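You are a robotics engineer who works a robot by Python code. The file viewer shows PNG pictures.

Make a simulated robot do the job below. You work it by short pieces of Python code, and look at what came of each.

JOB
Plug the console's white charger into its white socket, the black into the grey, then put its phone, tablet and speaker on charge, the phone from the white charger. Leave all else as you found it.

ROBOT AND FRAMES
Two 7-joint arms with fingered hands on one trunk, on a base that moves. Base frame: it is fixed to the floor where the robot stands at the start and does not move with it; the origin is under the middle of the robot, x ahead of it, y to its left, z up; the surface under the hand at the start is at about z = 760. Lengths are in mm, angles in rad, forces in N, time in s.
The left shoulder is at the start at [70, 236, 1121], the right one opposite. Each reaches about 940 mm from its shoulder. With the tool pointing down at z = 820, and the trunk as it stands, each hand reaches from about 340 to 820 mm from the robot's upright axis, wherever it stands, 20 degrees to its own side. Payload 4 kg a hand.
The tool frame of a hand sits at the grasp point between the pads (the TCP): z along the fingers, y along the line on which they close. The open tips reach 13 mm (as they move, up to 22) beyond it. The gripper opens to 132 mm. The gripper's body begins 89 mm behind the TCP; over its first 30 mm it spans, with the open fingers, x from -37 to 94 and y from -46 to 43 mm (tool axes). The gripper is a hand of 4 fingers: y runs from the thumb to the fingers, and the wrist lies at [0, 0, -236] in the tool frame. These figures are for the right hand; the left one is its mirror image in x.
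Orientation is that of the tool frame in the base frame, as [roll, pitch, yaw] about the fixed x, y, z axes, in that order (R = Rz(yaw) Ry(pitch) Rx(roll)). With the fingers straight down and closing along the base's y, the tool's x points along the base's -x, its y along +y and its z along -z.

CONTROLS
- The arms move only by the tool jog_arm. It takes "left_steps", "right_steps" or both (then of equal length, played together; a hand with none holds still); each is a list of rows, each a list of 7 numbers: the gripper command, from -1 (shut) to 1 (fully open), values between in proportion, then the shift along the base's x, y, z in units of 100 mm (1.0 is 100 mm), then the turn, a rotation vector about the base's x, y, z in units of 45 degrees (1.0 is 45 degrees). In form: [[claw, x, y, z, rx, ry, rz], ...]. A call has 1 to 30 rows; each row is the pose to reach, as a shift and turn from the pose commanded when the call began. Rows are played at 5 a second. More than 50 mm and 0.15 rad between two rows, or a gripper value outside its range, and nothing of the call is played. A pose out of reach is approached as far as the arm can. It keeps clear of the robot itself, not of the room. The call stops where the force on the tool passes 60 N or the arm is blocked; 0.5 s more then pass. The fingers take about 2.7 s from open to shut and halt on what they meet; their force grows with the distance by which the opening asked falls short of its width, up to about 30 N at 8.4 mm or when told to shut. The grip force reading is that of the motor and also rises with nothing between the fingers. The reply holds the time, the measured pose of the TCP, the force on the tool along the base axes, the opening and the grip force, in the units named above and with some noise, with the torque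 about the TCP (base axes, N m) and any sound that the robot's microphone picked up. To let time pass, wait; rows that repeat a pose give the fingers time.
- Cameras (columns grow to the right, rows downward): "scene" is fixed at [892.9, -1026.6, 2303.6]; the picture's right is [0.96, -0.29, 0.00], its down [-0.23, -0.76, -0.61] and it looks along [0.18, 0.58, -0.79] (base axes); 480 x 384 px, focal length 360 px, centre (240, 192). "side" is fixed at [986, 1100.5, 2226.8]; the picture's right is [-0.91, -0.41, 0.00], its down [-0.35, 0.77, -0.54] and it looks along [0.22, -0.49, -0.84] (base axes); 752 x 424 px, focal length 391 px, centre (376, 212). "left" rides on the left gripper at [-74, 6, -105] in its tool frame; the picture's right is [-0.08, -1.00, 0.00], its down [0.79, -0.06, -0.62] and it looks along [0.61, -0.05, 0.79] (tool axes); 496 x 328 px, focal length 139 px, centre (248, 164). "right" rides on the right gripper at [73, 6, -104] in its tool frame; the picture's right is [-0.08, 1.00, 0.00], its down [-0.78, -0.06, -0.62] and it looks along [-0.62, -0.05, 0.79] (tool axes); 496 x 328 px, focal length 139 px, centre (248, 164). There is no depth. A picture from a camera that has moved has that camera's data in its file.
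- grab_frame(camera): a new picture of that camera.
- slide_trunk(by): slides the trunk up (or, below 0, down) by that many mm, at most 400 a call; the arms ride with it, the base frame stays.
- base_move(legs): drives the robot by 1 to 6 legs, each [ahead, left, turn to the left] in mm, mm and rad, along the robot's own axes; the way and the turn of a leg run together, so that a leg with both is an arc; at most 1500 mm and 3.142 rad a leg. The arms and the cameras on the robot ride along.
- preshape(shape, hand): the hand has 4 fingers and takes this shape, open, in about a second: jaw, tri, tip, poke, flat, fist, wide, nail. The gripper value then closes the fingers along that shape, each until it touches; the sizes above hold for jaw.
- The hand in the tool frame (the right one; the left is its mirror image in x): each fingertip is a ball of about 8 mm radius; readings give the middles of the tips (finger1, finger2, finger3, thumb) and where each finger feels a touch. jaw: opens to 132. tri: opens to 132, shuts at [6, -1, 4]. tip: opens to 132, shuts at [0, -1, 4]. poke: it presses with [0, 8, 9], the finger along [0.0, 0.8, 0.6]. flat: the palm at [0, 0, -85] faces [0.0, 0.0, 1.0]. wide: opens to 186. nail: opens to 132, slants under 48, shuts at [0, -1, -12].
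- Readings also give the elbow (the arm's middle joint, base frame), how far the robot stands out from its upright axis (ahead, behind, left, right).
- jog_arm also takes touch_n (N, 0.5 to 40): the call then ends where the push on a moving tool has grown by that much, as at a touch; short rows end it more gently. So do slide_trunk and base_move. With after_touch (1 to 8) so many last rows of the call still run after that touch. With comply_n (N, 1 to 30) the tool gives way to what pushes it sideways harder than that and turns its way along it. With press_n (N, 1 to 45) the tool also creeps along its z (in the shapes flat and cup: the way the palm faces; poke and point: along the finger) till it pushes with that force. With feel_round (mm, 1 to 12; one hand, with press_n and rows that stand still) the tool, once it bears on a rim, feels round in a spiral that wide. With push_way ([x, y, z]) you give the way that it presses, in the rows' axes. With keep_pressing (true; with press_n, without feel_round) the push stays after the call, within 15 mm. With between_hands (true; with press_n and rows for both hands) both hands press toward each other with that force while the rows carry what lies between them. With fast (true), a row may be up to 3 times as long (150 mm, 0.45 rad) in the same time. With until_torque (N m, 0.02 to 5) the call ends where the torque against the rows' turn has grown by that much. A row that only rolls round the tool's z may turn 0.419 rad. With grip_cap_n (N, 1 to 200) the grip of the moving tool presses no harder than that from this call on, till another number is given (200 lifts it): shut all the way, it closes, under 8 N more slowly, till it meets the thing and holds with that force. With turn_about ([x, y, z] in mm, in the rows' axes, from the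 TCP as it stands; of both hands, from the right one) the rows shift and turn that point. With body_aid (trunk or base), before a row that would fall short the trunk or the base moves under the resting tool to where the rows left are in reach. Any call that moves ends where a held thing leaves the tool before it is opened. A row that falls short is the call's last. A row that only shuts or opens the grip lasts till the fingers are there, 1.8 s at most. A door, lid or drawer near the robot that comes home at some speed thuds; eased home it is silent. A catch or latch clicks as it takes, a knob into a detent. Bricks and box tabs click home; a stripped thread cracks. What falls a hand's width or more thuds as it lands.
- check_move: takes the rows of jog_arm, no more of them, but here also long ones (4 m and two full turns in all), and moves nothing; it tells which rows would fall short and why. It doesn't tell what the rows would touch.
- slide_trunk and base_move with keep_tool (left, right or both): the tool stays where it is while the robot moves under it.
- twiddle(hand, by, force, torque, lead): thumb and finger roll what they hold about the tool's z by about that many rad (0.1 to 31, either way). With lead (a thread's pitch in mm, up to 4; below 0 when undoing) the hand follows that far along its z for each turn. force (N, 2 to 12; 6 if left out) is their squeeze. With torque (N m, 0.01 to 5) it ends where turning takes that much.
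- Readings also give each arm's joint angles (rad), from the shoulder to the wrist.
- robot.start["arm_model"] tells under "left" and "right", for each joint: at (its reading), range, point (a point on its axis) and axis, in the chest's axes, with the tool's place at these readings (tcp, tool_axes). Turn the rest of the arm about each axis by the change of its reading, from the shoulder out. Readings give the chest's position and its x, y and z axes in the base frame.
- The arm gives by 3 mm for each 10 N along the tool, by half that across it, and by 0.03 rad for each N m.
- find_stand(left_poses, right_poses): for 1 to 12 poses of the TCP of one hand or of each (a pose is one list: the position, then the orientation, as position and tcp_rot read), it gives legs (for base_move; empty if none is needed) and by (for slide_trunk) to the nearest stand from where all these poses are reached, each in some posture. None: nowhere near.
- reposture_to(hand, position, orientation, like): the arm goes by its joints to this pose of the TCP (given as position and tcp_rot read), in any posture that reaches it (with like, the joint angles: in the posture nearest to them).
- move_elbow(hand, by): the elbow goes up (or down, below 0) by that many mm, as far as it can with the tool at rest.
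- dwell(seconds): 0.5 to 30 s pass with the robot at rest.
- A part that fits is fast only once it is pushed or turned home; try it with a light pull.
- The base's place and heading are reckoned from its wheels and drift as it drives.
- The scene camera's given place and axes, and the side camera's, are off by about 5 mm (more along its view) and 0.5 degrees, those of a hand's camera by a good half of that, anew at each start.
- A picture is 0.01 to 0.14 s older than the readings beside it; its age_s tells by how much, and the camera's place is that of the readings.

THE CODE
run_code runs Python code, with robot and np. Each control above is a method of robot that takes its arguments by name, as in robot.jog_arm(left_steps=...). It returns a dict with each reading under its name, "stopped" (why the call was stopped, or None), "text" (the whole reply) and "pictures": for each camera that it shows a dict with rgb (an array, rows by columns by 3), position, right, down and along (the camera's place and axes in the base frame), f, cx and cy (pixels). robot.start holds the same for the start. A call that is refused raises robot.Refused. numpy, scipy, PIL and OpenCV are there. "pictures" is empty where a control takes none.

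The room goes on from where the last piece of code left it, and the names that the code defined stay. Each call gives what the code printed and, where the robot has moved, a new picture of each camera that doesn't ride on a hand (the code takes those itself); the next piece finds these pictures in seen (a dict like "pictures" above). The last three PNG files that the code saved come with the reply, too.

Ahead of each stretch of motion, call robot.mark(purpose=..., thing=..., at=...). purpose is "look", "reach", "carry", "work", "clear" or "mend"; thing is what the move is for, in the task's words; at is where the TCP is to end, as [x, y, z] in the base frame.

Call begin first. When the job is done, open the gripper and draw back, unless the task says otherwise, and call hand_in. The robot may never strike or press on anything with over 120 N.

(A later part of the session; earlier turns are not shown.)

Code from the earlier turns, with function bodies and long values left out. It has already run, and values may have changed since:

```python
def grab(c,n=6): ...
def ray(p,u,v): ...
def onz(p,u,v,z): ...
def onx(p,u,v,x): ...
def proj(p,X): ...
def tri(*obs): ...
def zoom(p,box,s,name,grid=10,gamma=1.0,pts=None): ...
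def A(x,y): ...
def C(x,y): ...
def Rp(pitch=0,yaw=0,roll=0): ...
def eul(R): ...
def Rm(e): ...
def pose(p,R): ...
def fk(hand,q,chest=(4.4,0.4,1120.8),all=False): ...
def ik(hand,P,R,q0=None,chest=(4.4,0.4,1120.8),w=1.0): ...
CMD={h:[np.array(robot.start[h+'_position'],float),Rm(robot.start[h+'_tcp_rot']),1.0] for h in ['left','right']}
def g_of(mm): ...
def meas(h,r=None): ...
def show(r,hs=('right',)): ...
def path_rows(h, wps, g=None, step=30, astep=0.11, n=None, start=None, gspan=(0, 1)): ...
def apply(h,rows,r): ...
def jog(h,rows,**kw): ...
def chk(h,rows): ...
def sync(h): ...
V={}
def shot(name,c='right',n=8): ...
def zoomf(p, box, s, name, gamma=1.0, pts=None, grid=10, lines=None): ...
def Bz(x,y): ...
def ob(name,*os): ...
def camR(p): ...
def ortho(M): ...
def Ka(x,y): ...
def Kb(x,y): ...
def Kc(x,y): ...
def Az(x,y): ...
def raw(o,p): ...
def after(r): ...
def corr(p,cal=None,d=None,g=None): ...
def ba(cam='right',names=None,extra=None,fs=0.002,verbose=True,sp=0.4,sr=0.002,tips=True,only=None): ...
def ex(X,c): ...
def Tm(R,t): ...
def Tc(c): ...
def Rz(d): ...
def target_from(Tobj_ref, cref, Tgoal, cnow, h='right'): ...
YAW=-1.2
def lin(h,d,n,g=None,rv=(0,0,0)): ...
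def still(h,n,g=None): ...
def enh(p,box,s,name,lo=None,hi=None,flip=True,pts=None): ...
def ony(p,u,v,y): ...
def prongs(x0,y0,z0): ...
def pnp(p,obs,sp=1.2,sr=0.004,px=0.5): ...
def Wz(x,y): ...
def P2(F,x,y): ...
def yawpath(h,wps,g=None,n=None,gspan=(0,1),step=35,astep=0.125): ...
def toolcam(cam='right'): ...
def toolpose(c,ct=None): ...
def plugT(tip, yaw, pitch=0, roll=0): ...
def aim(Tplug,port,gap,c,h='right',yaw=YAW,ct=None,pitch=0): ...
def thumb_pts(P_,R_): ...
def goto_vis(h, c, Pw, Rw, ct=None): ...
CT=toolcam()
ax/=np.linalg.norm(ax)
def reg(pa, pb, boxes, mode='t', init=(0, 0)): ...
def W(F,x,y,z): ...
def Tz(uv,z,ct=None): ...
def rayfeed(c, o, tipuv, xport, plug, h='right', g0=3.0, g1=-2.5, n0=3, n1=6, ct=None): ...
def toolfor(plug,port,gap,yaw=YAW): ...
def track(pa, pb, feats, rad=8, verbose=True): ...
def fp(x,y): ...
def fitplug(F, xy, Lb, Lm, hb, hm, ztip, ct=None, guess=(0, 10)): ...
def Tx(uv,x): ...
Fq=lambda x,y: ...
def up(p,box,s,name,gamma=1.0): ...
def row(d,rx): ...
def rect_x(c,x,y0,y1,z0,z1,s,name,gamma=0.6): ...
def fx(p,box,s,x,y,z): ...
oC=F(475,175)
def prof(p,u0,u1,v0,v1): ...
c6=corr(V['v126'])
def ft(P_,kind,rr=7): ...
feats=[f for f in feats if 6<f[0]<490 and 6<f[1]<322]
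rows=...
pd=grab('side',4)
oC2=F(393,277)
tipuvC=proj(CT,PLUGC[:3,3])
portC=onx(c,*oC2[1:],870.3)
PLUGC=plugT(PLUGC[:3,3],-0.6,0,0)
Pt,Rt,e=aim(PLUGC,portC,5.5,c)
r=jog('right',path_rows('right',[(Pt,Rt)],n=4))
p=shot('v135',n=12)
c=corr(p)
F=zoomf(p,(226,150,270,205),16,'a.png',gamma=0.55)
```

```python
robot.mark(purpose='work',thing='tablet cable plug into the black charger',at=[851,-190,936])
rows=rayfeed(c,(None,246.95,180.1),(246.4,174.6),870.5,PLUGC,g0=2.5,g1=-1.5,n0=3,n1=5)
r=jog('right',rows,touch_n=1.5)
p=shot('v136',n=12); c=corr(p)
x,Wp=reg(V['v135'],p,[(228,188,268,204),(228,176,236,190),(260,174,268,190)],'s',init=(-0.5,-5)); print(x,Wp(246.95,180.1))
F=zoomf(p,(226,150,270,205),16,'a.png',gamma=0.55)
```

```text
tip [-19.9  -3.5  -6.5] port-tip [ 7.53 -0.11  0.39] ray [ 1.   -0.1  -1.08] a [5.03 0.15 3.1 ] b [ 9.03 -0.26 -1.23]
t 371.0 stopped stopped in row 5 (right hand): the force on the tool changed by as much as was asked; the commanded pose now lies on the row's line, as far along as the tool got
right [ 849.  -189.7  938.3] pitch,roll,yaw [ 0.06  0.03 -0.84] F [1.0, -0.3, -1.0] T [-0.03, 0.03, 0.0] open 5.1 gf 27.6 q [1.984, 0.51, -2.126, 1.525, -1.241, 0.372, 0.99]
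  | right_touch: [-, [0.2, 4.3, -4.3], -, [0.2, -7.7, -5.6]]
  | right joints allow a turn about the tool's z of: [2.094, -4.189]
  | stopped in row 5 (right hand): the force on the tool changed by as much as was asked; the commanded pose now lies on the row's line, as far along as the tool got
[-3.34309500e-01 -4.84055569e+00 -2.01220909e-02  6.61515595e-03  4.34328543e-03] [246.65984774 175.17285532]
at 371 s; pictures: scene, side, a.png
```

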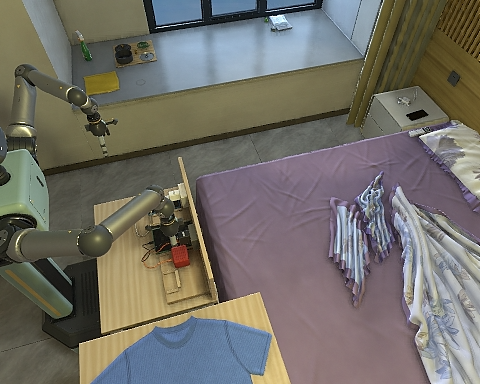

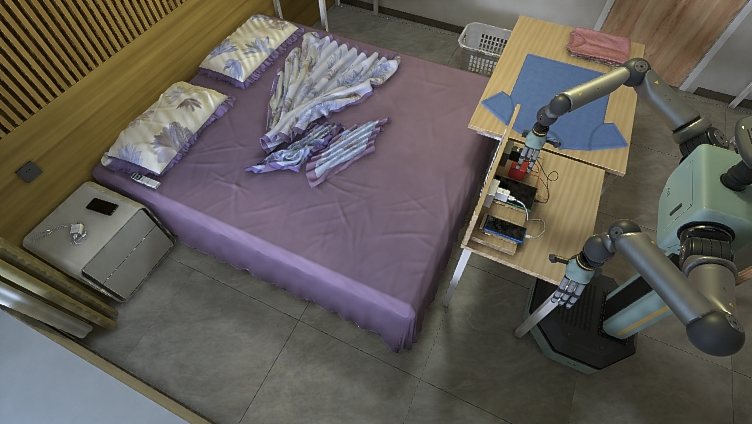

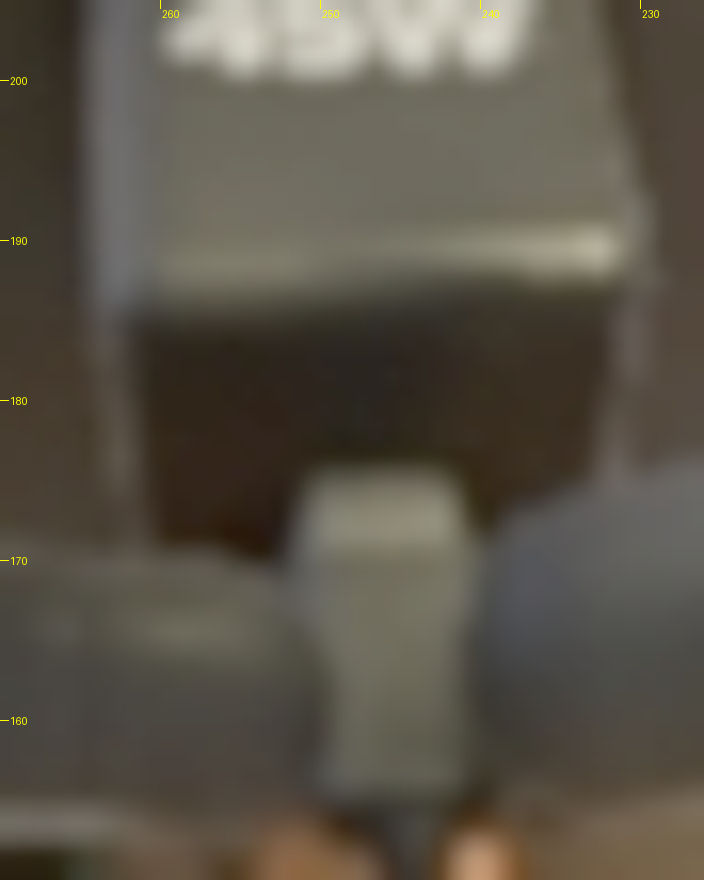

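```python
off=np.array([0,0.15,0.5])
rows=[[-1,*((ax*d+off)/100).tolist(),0,0,0] for d in (0.3,1.6,3.0,4.4,4.4,4.4)]
r=jog('right',rows,touch_n=9)
p=shot('v137',n=12); c=corr(p)
x,Wp=reg(V['v136'],p,[(228,184,268,204),(228,176,236,190),(260,174,268,190)],'s',init=(0,-1)); print(x,Wp(246.6,175.6))
x2,_=reg(V['v136'],p,[(241,150,252,173)],'t'); print('plug',x2)
F=zoomf(p,(226,150,270,205),16,'a.png',gamma=0.55)
```

```text
t 372.4 stopped None
right [ 851.4 -190.4  938.5] pitch,roll,yaw [-0.06  0.03 -0.84] F [-5.7, -0.2, -0.4] T [0.01, -0.05, -0.02] open 5.1 gf 27.9 q [1.981, 0.501, -2.128, 1.504, -1.243, 0.379, 0.979]
  | left_mean force: [0.11, 0.18, -0.03]
  | right_mean force: [-6.06, -0.05, -0.6]
  | right_touch: [-, [0.5, 4.4, -5.2], -, [0.4, -8.0, -5.9]]
  | right joints allow a turn about the tool's z of: [2.094, -4.189]
[-1.71225440e-01 -1.04073733e+00  3.63544173e-02  5.94894650e-04  6.35710116e-03] [246.52784626 174.53943518]
plug [ 0.08434739 -0.13601371  0.06570578  0.          0.        ]
at 372 s; pictures: scene, side, a.png
```

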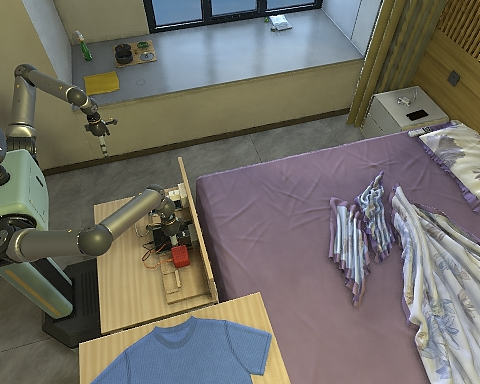

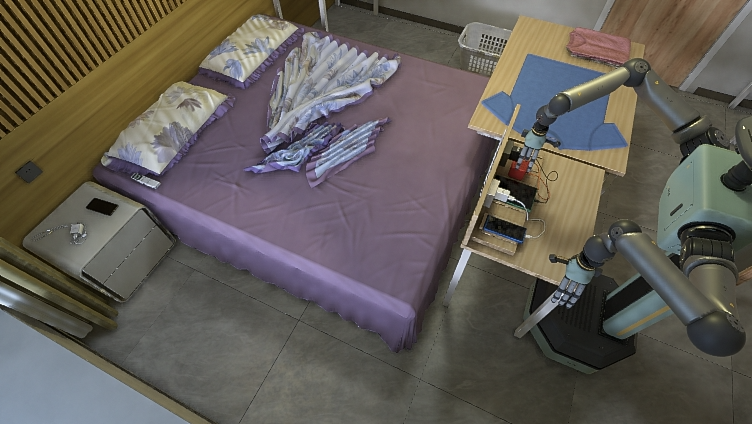

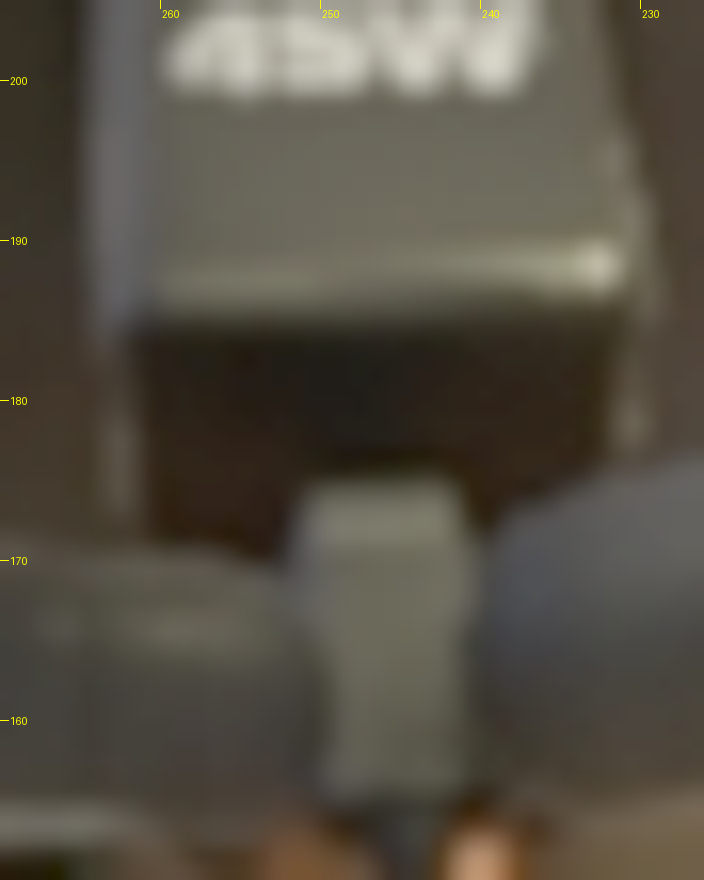

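```python
def stepin(d,name,cap=None):
    kw={} if cap is None else dict(grip_cap_n=cap)
    r=jog('right',[[-1,*(ax*d/100).tolist(),0,0,0]]*3,**kw)
    p=shot(name,n=8)
    x,Wp=reg(V['v136'],p,[(228,184,268,204),(228,176,236,190),(260,174,268,190)],'s',init=(0,-2))
    x2,_=reg(V['v136'],p,[(241,150,252,160)],'t'); print('charger',x[:2].round(2),'plug',x2[:2].round(2))
    return r,x,x2
r,x,x2=stepin(1.8,'v138')
if abs(x2[1])<0.6 and 'snap' not in r['text']:
    r,x,x2=stepin(1.8,'v139')
p=V.get('v139',V['v138'])
F=zoomf(p,(226,145,270,200),16,'a.png',gamma=0.55)
```

```text
t 373.1 stopped None
right [ 851.5 -190.3  939.2] pitch,roll,yaw [-0.06  0.03 -0.84] F [-6.4, -0.5, -0.4] T [0.0, -0.05, 0.02] open 5.1 gf 27.4 q [1.981, 0.499, -2.129, 1.499, -1.243, 0.382, 0.976]
  | left_mean force: [-0.22, -0.46, -0.03]
  | right_mean force: [-7.01, -0.46, -0.26]
  | right_touch: [-, [-0.3, 3.9, -5.3], -, [0.1, -9.1, -6.7]]
  | right joints allow a turn about the tool's z of: [2.094, -4.189]
charger [-0.29 -1.56] plug [ 0.12 -0.52]
t 373.8 stopped None
right [ 850.6 -190.2  939.5] pitch,roll,yaw [-0.17  0.03 -0.84] F [-10.1, 0.5, -0.5] T [0.0, -0.08, -0.02] open 5.1 gf 28.1 q [1.979, 0.494, -2.129, 1.491, -1.244, 0.384, 0.972]
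  | left_mean force: [0.03, -0.09, -0.32]
  | right_mean force: [-9.29, -0.8, -0.05]
  | right_touch: [-, [-0.8, 3.5, -5.1], -, [0.0, -8.1, -6.3]]
  | right joints allow a turn about the tool's z of: [2.094, -4.189]
charger [-0.43 -2.  ] plug [ 0.14 -0.55]
at 374 s; pictures: scene, side, a.png
```

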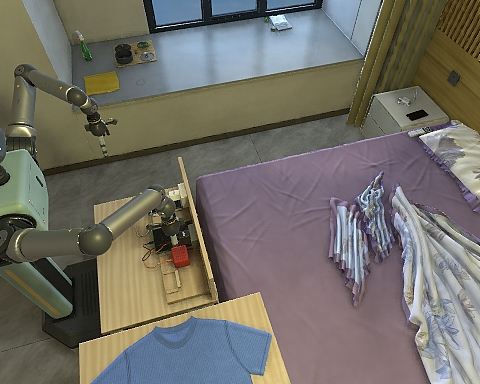

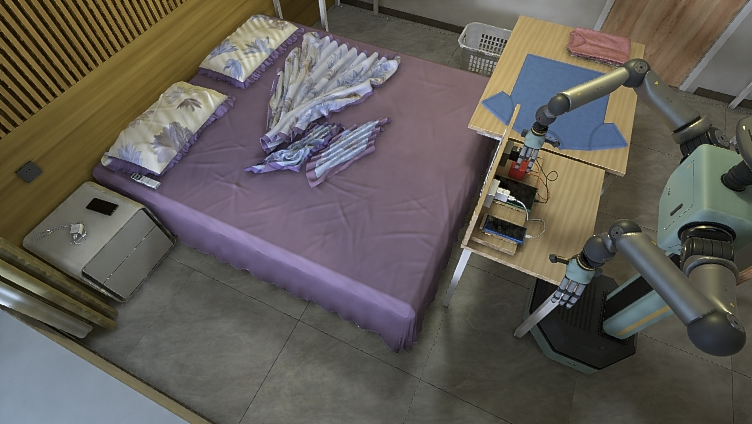

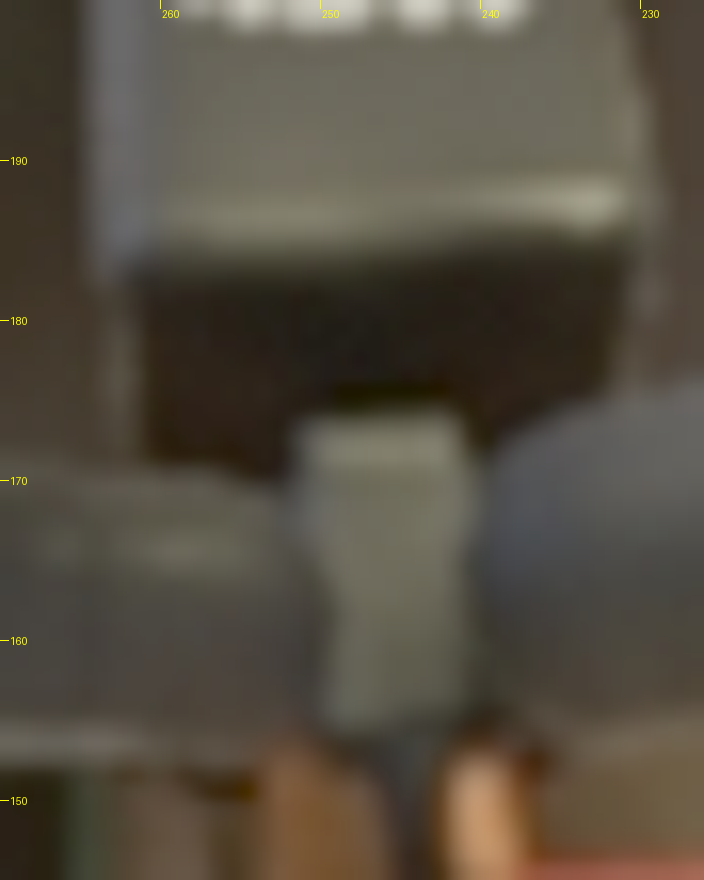

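```python
k=140
for i in range(4):
    r,x,x2=stepin(2.0,f'v{k}',cap=30 if i==0 else None); k+=1
    if 'snap' in r['text'] or abs(x2[1])>1.6 or r['right_force'][0]<-17: break
p=V[f'v{k-1}']
F=zoomf(p,(226,140,270,195),16,'a.png',gamma=0.55)
```

```text
t 374.5 stopped None
right [ 853.8 -189.7  938.4] pitch,roll,yaw [-0.17  0.03 -0.84] F [-13.0, -0.9, 1.0] T [0.0, -0.07, -0.05] open 4.9 gf 30.0 q [1.976, 0.489, -2.131, 1.48, -1.244, 0.387, 0.967]
  | left_mean force: [0.51, 0.32, 0.25]
  | right_mean force: [-11.56, -0.58, 0.4]
  | right_touch: [-, [-0.4, 4.4, -5.3], -, [0.4, -7.9, -6.0]]
  | right joints allow a turn about the tool's z of: [2.094, -4.189]
charger [-0.58 -2.79] plug [ 0.08 -1.05]
t 375.2 stopped None
right [ 856.1 -190.1  938.6] pitch,roll,yaw [-0.17  0.03 -0.84] F [-10.1, -1.6, -0.3] T [-0.02, -0.07, -0.03] open 4.9 gf 29.8 q [1.974, 0.483, -2.131, 1.47, -1.244, 0.389, 0.963]
  | left_mean force: [0.18, -0.19, -0.18]
  | right_mean force: [-9.64, -1.54, 0.39]
  | right_touch: [-, [-0.1, 4.9, -4.9], -, [-1.2, -8.8, -5.8]]
  | right joints allow a turn about the tool's z of: [2.094, -4.189]
  | heard: snap
charger [-0.96 -4.71] plug [ 0.06 -1.14]
at 375 s; pictures: scene, side, a.png
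```

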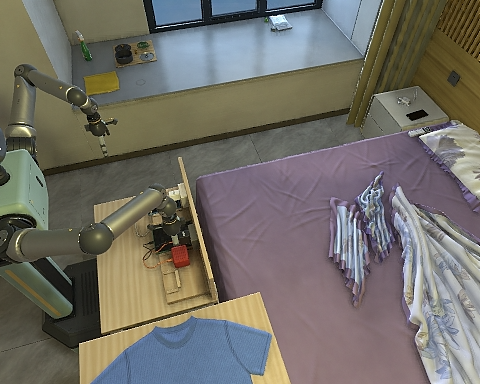

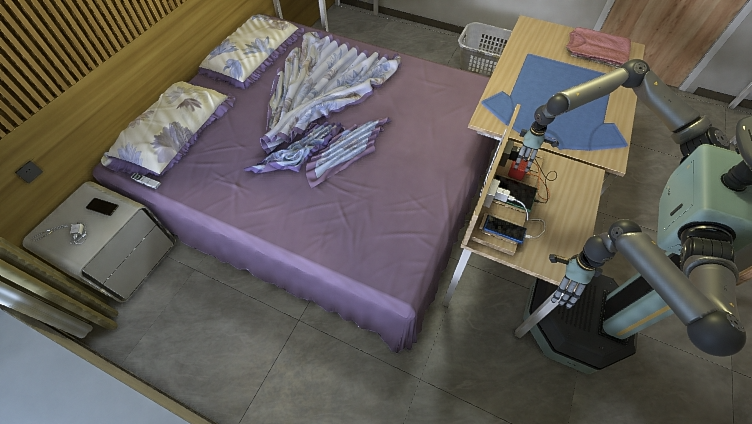

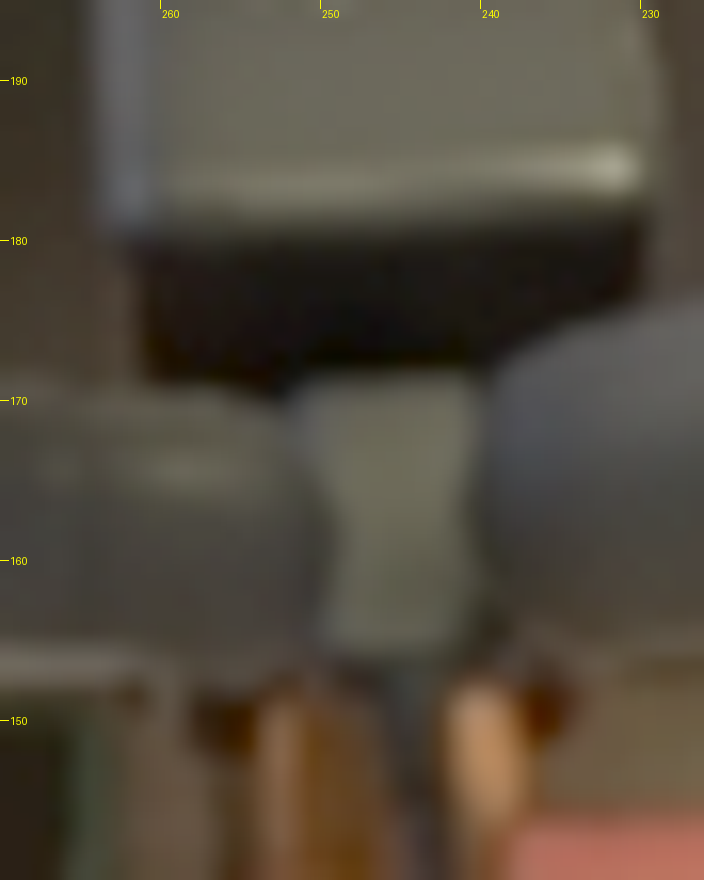

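```python
r,x,x2=stepin(2.0,'v142')
r=jog('right',lin('right',-ax*7.3,2)+[[-1,*(-ax*7.3/100).tolist(),0,0,0]]*3)
p=shot('v143')
x,Wp=reg(V['v136'],p,[(228,184,268,204),(228,176,236,190),(260,174,268,190)],'s',init=(0,-5)); x2,_=reg(V['v136'],p,[(241,150,252,160)],'t'); print(x[:2],x2[:2])
F=zoomf(p,(226,130,270,195),14,'a.png',gamma=0.55)
```

```text
t 375.9 stopped None
right [ 856.2 -190.1  938.5] pitch,roll,yaw [-0.17  0.03 -0.95] F [-13.5, -0.8, 1.0] T [0.01, -0.08, -0.05] open 4.9 gf 30.5 q [1.972, 0.482, -2.131, 1.464, -1.244, 0.393, 0.96]
  | left_mean force: [0.16, -0.25, 0.04]
  | right_mean force: [-12.89, -0.86, 0.47]
  | right_touch: [-, [1.1, 3.7, -5.3], -, [-0.6, -7.7, -5.8]]
  | right joints allow a turn about the tool's z of: [2.094, -4.189]
charger [-0.95 -4.75] plug [ 0.16 -1.19]
t 377.0 stopped None
right [ 856.1 -190.2  938.5] pitch,roll,yaw [ 0.06  0.09 -0.95] F [0.5, -1.0, -1.0] T [0.05, 0.05, -0.02] open 4.9 gf 29.8 q [1.977, 0.494, -2.126, 1.487, -1.244, 0.38, 0.97]
  | left_mean force: [-0.1, 0.03, -0.3]
  | right_mean force: [0.63, -0.98, -1.0]
  | right_touch: [-, [0.6, 3.9, -5.2], -, [-1.1, -7.9, -6.6]]
  | right joints allow a turn about the tool's z of: [2.094, -4.189]
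[-0.96273084 -4.88703095] [ 0.17179105 -1.17387755]
at 377 s; pictures: scene, side, a.png
```

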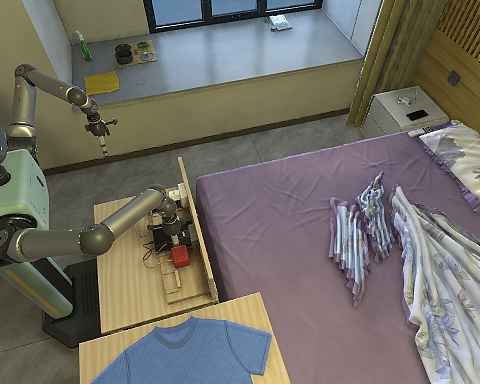

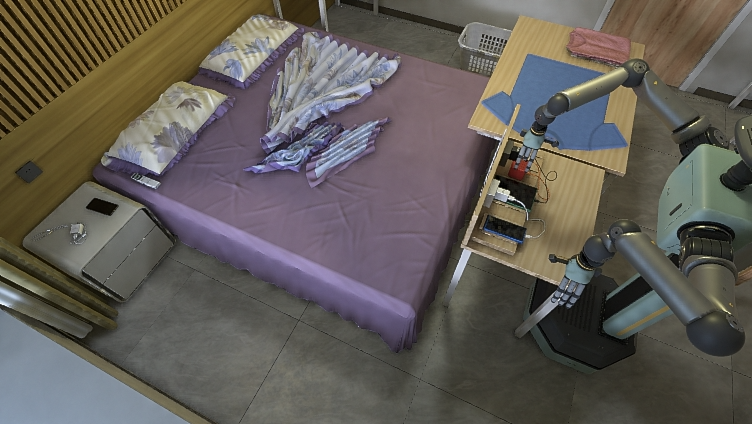

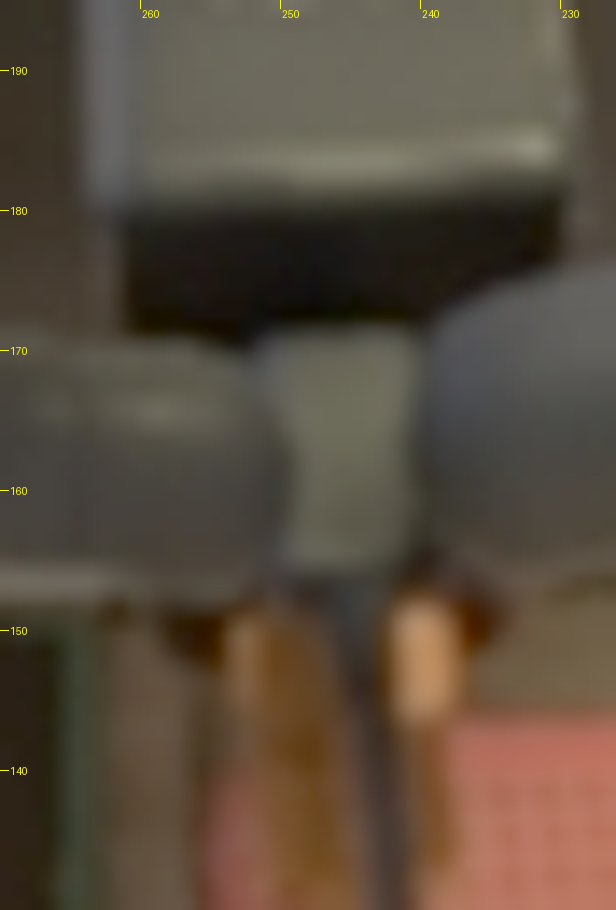

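```python
robot.mark(purpose='reach',thing='speaker cable wide plug',at=[853,-190,908])
sync('right'); P,R=meas('right'); g=g_of(28); CMD['right'][2]=g
rows=[[g,0,0,0,0,0,0]]+path_rows('right',[(P+[-3,0.2,-30.5],R)],n=6)
r=jog('right',rows,touch_n=4)
p=shot('v144')
F=zoomf(p,(205,120,295,225),9,'a.png',gamma=0.55)
F1=zoomf(V['v129'],(205,120,295,225),9,'b.png',gamma=0.55)
cc=track(V['v126'],p,feats[1:]); T=toolpose(cc); print((T[:3,3]-toolpose(c6)[:3,3]).round(2))
```

```text
t 380.2 stopped None
right [ 851.9 -188.9  909.6] pitch,roll,yaw [ 0.06  0.03 -0.84] F [0.8, 0.1, 0.1] T [0.04, 0.01, 0.04] open 28.4 gf 0.1 q [1.923, 0.503, -2.128, 1.501, -1.208, 0.33, 0.986]
  | right joints allow a turn about the tool's z of: [2.094, -4.189]
track [-0.54  0.13  0.34] [ 0.24  0.07 -0.05] rms 0.587
[ 3.08 -0.63  1.23]
at 380 s; pictures: scene, side, a.png, b.png
```

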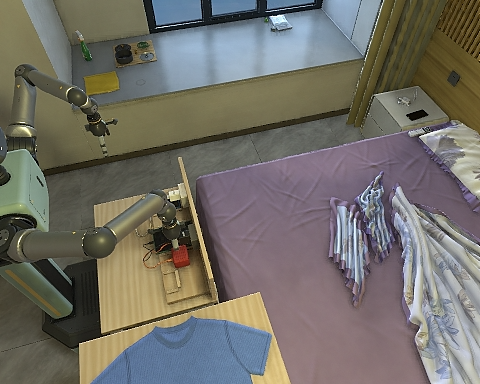

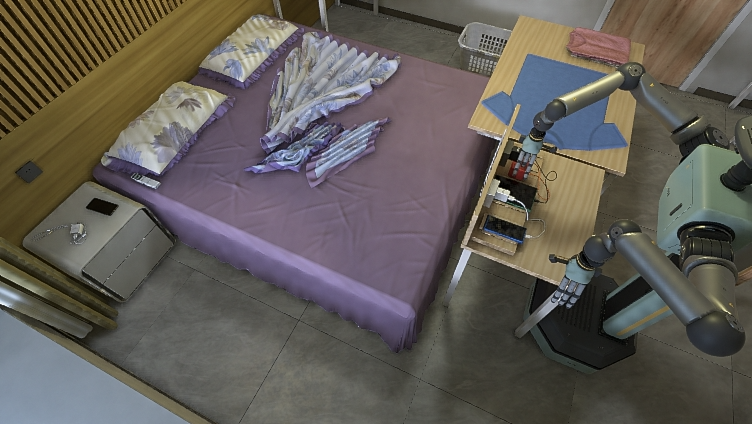

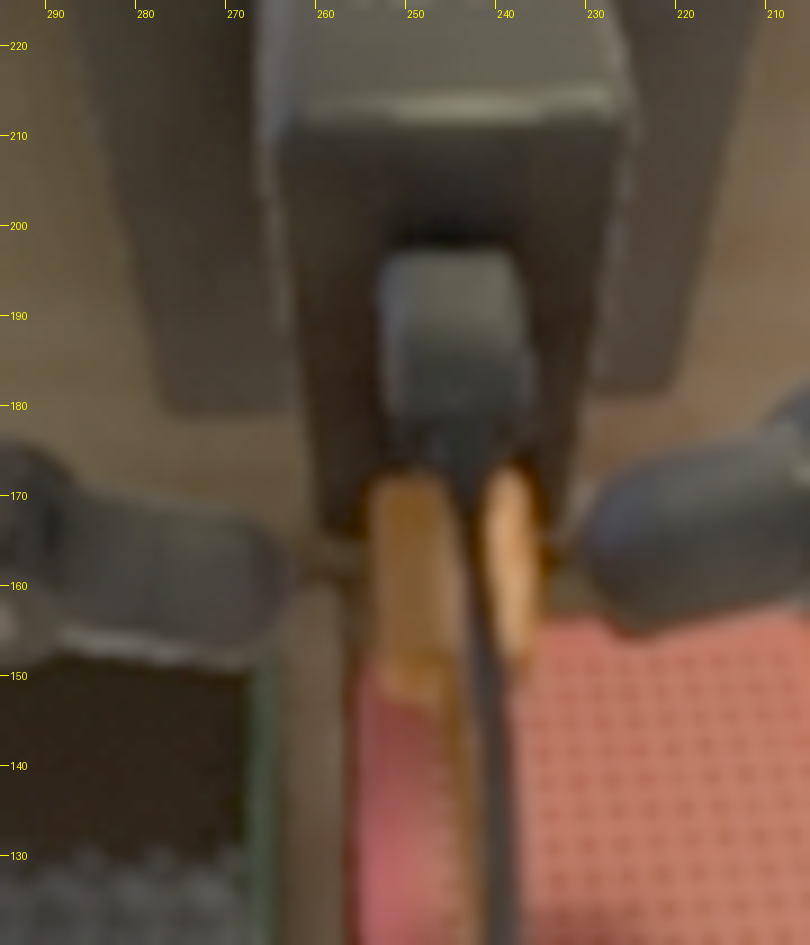

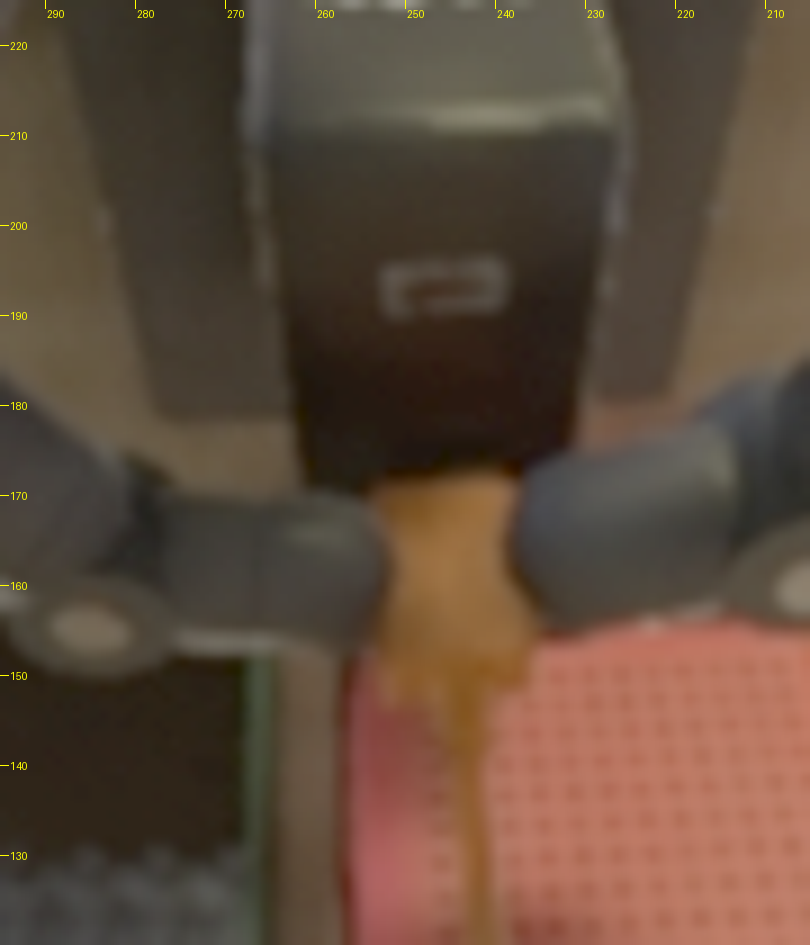

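```python
robot.mark(purpose='work',thing='speaker cable wide plug into the black charger',at=[857,-190,907])
g=CMD['right'][2]
r=jog('right',[[g_of(22),0,-0.006,-0.014,0,0,0],[-1,0,-0.006,-0.014,0,0,0],[-1,0,-0.006,-0.014,0,0,0]],grip_cap_n=29)
if r['right_grasp_force']<22: r=jog('right',still('right',2,-1))
p=shot('v145')
print(r['right_force'])
if np.linalg.norm(r['right_force'])<6:
    r=jog('right',still('right',8,-1),press_n=15,push_way=ax.tolist())
    p=shot('v146')
    cc=track(V['v126'],p,feats[1:]); T=toolpose(cc); print((T[:3,3]-toolpose(c6)[:3,3]).round(2))
F=zoomf(p,(205,120,295,225),9,'a.png',gamma=0.55)
F1=zoomf(V['v145'],(205,120,295,225),9,'b.png',gamma=0.55)
```

```text
t 382.3 stopped None
right [ 851.2 -190.1  907.9] pitch,roll,yaw [ 0.17  0.03 -0.89] F [0.6, -0.6, -0.8] T [-0.03, 0.02, -0.05] open 8.9 gf 29.4 q [1.922, 0.506, -2.128, 1.503, -1.206, 0.328, 0.986]
  | left_mean force: [-0.12, 0.21, -0.02]
  | right_mean force: [-0.36, -0.49, -0.02]
  | right_touch: [-, [1.6, 7.1, -7.0], -, [-0.5, -8.1, -7.6]]
  | right joints allow a turn about the tool's z of: [2.094, -4.189]
[0.6, -0.6, -0.8]
t 384.1 stopped None
right [ 856.4 -190.   907.4] pitch,roll,yaw [ 0.06 -0.09 -0.89] F [-11.1, -1.5, 2.0] T [0.03, -0.16, -0.05] open 8.8 gf 28.8 q [1.913, 0.489, -2.131, 1.463, -1.21, 0.34, 0.965]
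  | left_mean force: [-0.09, 0.12, -0.02]
  | right_mean force: [-10.58, -0.68, 1.09]
  | right_touch: [-, [1.6, 6.9, -6.5], -, [-0.7, -9.1, -7.6]]
  | right joints allow a turn about the tool's z of: [2.094, -4.189]
  | heard: snap
track [-0.45 -0.85  0.21] [ 0.08  0.11 -0.05] rms 0.574
[ 6.8  -2.01  0.21]
at 384 s; pictures: scene, side, a.png, b.png
```

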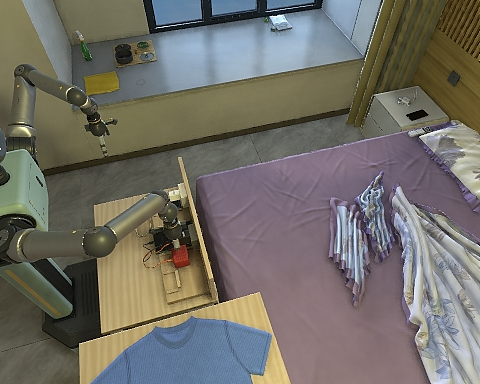

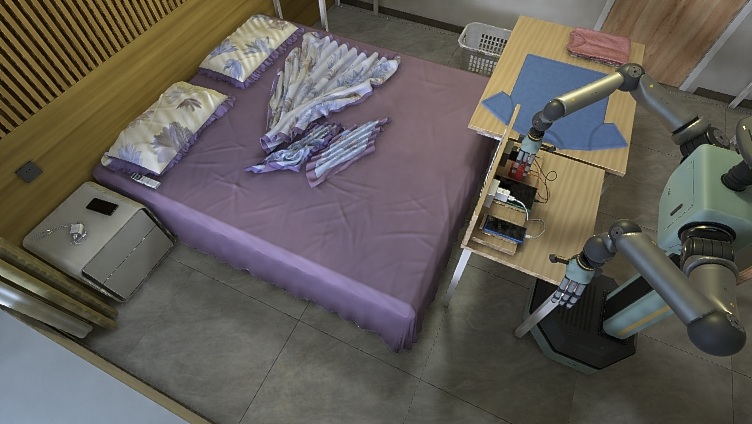

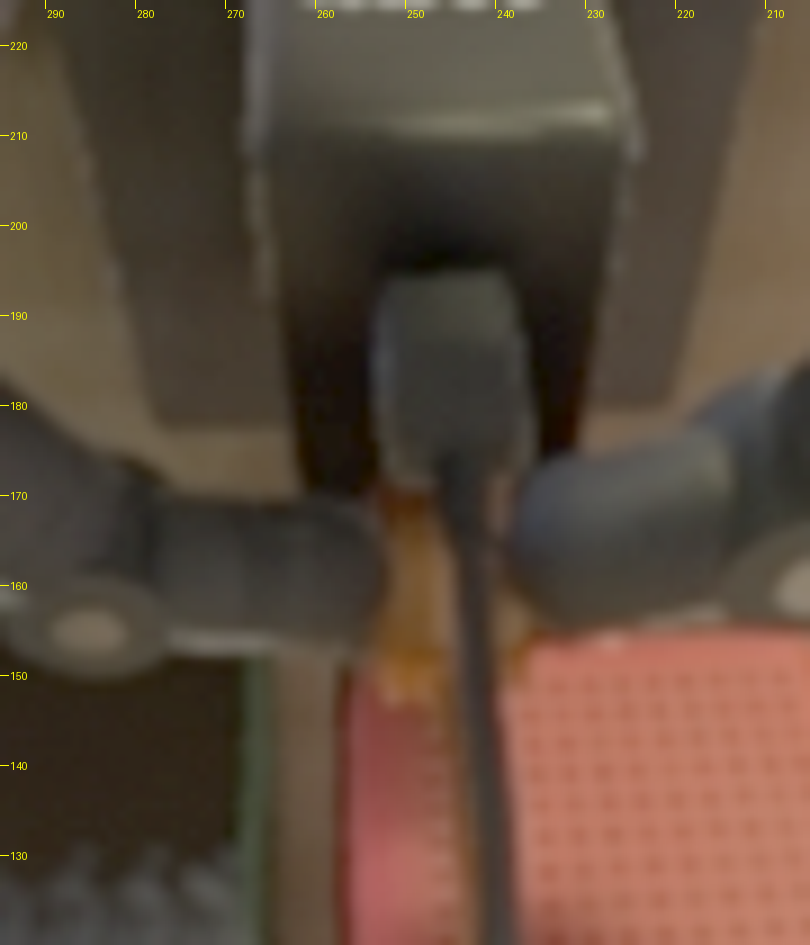

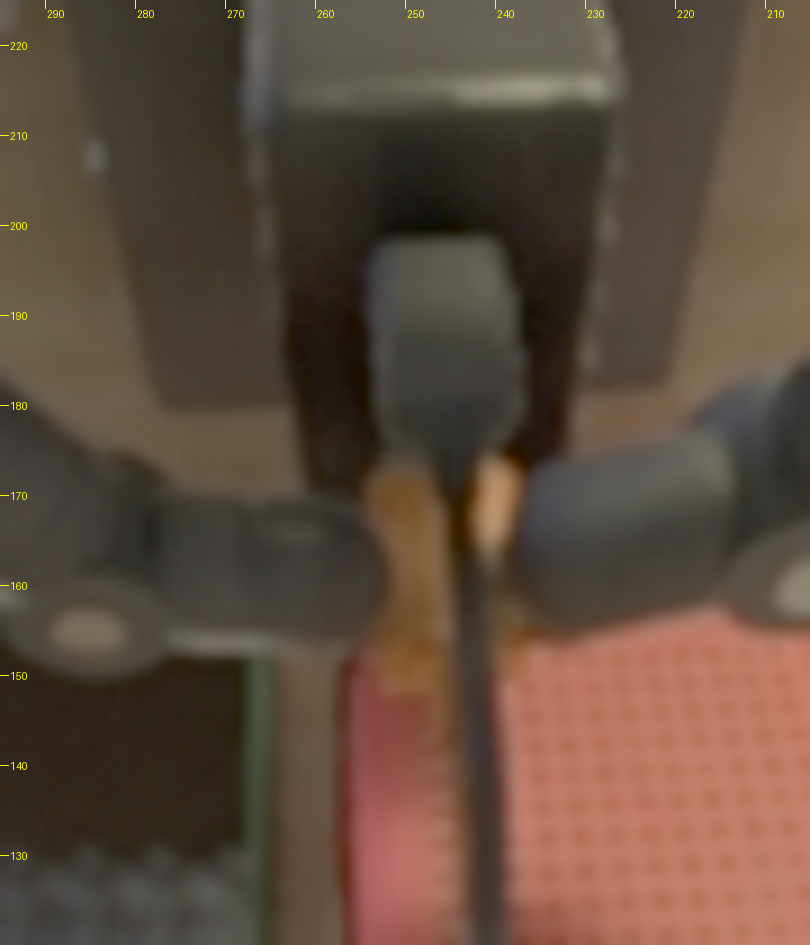

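```python
r=jog('right',lin('right',-ax*7.0,2)+[[-1,*(-ax*7.0/100).tolist(),0,0,0]]*2)
p=shot('v147'); cc=track(V['v126'],p,feats[1:]); T=toolpose(cc); print((T[:3,3]-toolpose(c6)[:3,3]).round(2))
fx_=r['right_force'][0]
if T[0,3]-toolpose(c6)[0,3]>5.5:
    robot.mark(purpose='clear',thing='speaker cable wide plug',at=[850,-190,985])
    sync('right'); P,R=meas('right'); g=g_of(32); CMD['right'][2]=g
    rows=[[g,max(0,fx_)*0.004,0,0,0,0,0]]+path_rows('right',[(P+[-2,0,45],R),(P+[-8,0,75],R)],n=7)
    r=jog('right',rows)
p=shot('v148')
F=zoomf(p,(0,0,496,328),2.4,'a.png',gamma=0.7,grid=40)
F1=zoomf(p,(215,100,285,190),11,'b.png',gamma=0.55)
```

```text
t 385.1 stopped None
right [ 856.3 -190.2  908.5] pitch,roll,yaw [ 0.29  0.03 -0.95] F [4.4, -1.7, 0.5] T [0.0, 0.02, -0.03] open 9.2 gf 28.8 q [1.92, 0.501, -2.126, 1.487, -1.21, 0.33, 0.977]
  | left_mean force: [-0.1, -0.32, -0.07]
  | right_mean force: [2.58, -1.5, 0.64]
  | right_touch: [-, [-0.8, 7.1, -5.9], -, [-1.5, -8.9, -7.9]]
  | right joints allow a turn about the tool's z of: [2.094, -4.189]
track [-0.95 -1.09 -0.91] [-0.07  0.   -0.01] rms 0.611
[ 6.75 -1.56  1.13]
t 387.1 stopped None
right [ 847.  -189.6  983. ] pitch,roll,yaw [ 0.17 -0.09 -0.89] F [0.2, 0.6, -0.4] T [0.03, 0.04, -0.02] open 32.0 gf 0.1 q [2.082, 0.501, -2.14, 1.531, -1.279, 0.452, 0.983]
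  | right joints allow a turn about the tool's z of: [2.094, -4.189]
at 387 s; pictures: scene, side, a.png, b.png
```

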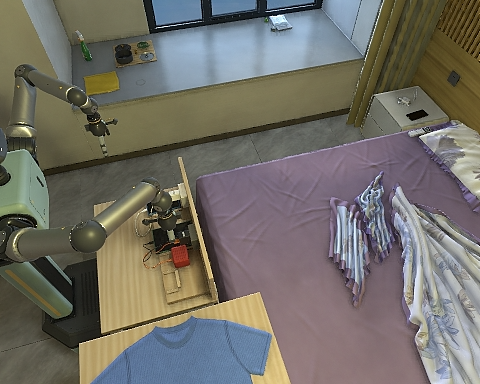

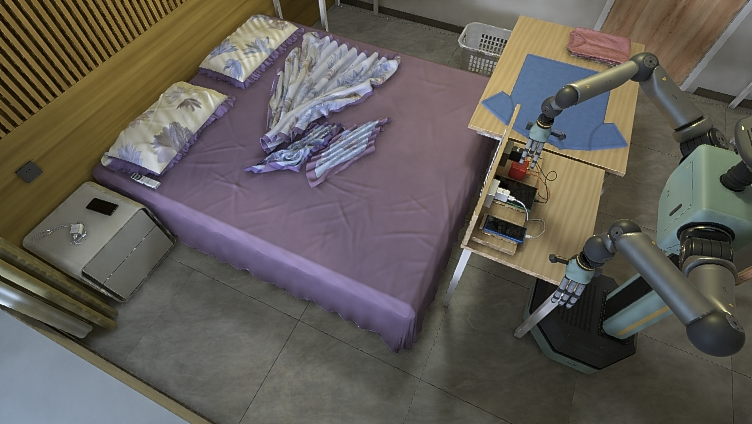

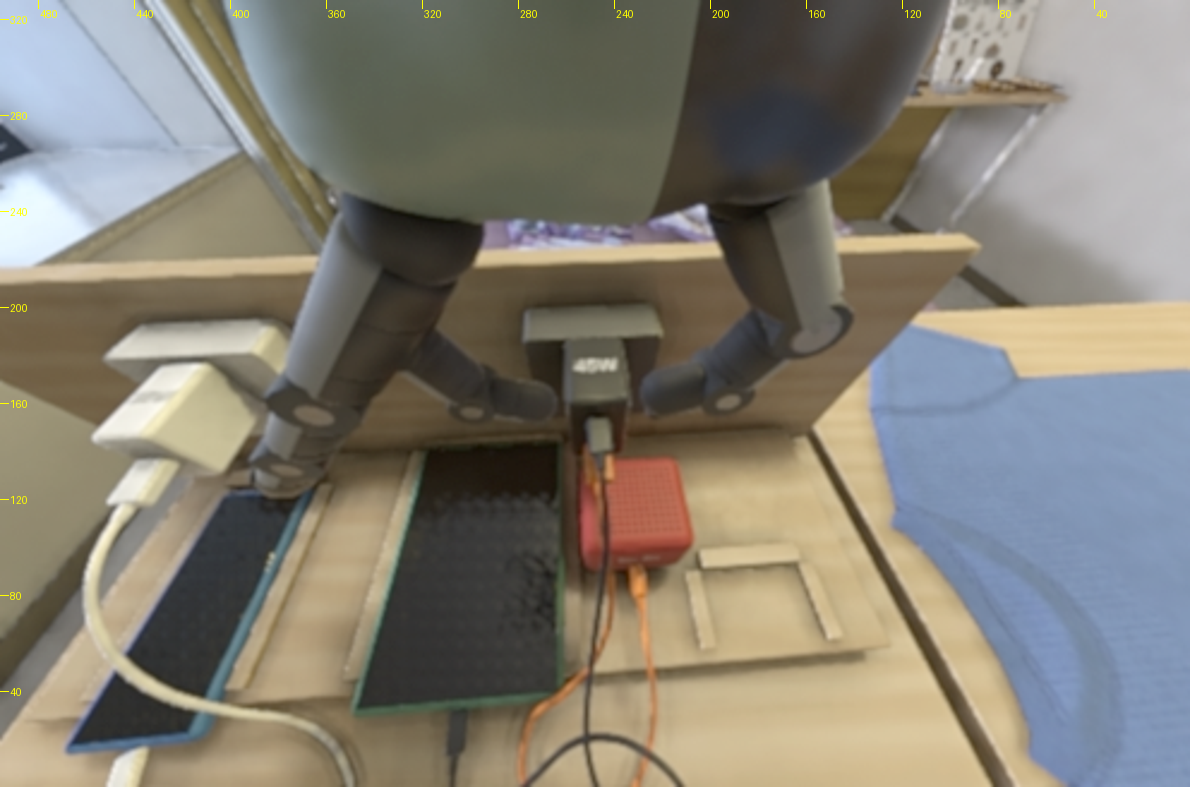

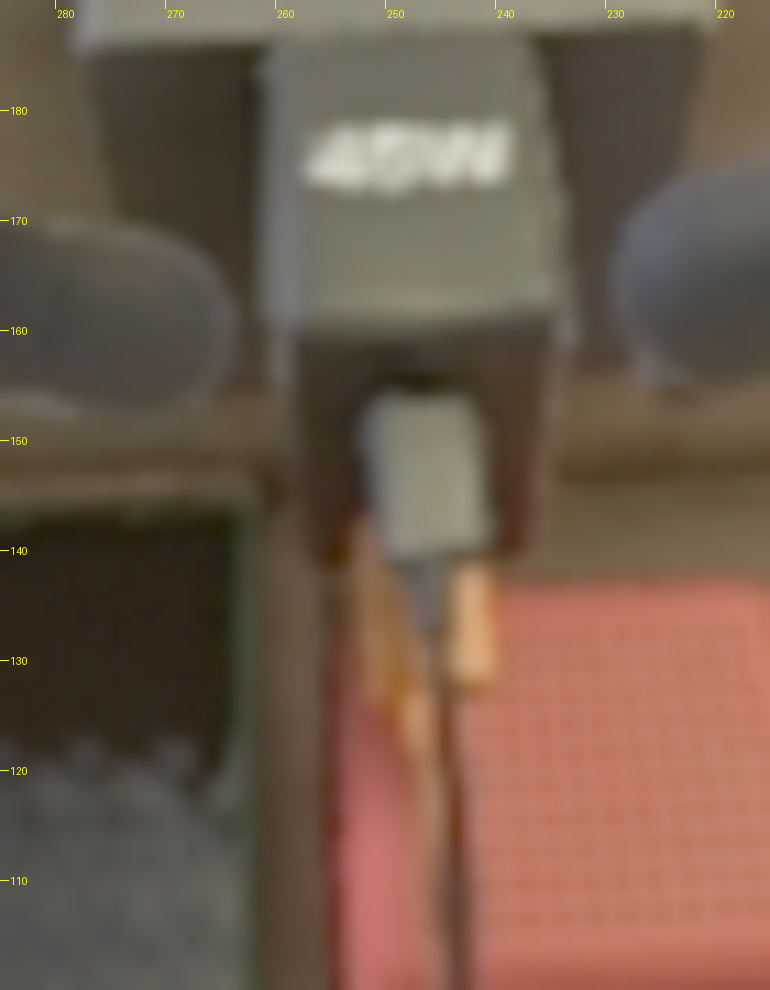

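```python
robot.mark(purpose='clear',thing='console',at=[640,-90,1030])
rows=yawpath('right',[((790,-170,1015),(0,0,0)),((640,-90,1030),(0,0,0))],g=1.0,n=12)
print(robot.check_move(right_steps=rows)['text'][:200])
r=jog('right',rows,grip_cap_n=200)
p=shot('v149',n=12)
F=zoomf(p,(140,100,380,240),5,'a.png',gamma=0.7,grid=20)
pd=grab('side',12); V['d149']=pd; up(pd,(460,125,600,275),7,'b.png',gamma=0.8)
ps=grab('scene',12); V['s149']=ps; up(ps,(115,165,230,315),7,'c.png',gamma=0.8)
```

```text
every row is in reach
right fingertips at the last pose, as now bent (base frame): [[615.0, 13.0, 1041.0], [638.0, -65.0, 1040.0], [661.0, 13.0, 1041.0], [638.0, -115.0, 1042.0]]
t 390.0 stopped None
right [ 638.9  -89.3 1030.7] pitch,roll,yaw [-0.34 -0.03  0.15] F [-0.5, -0.4, -0.7] T [0.0, 0.01, -0.04] open 84.0 gf 0.0 q [2.295, 0.539, -1.913, 2.281, -1.201, 0.501, 1.724]
  | right joints allow a turn about the tool's z of: [1.222, -4.712]
at 391 s; pictures: scene, side, a.png, b.png, c.png
```

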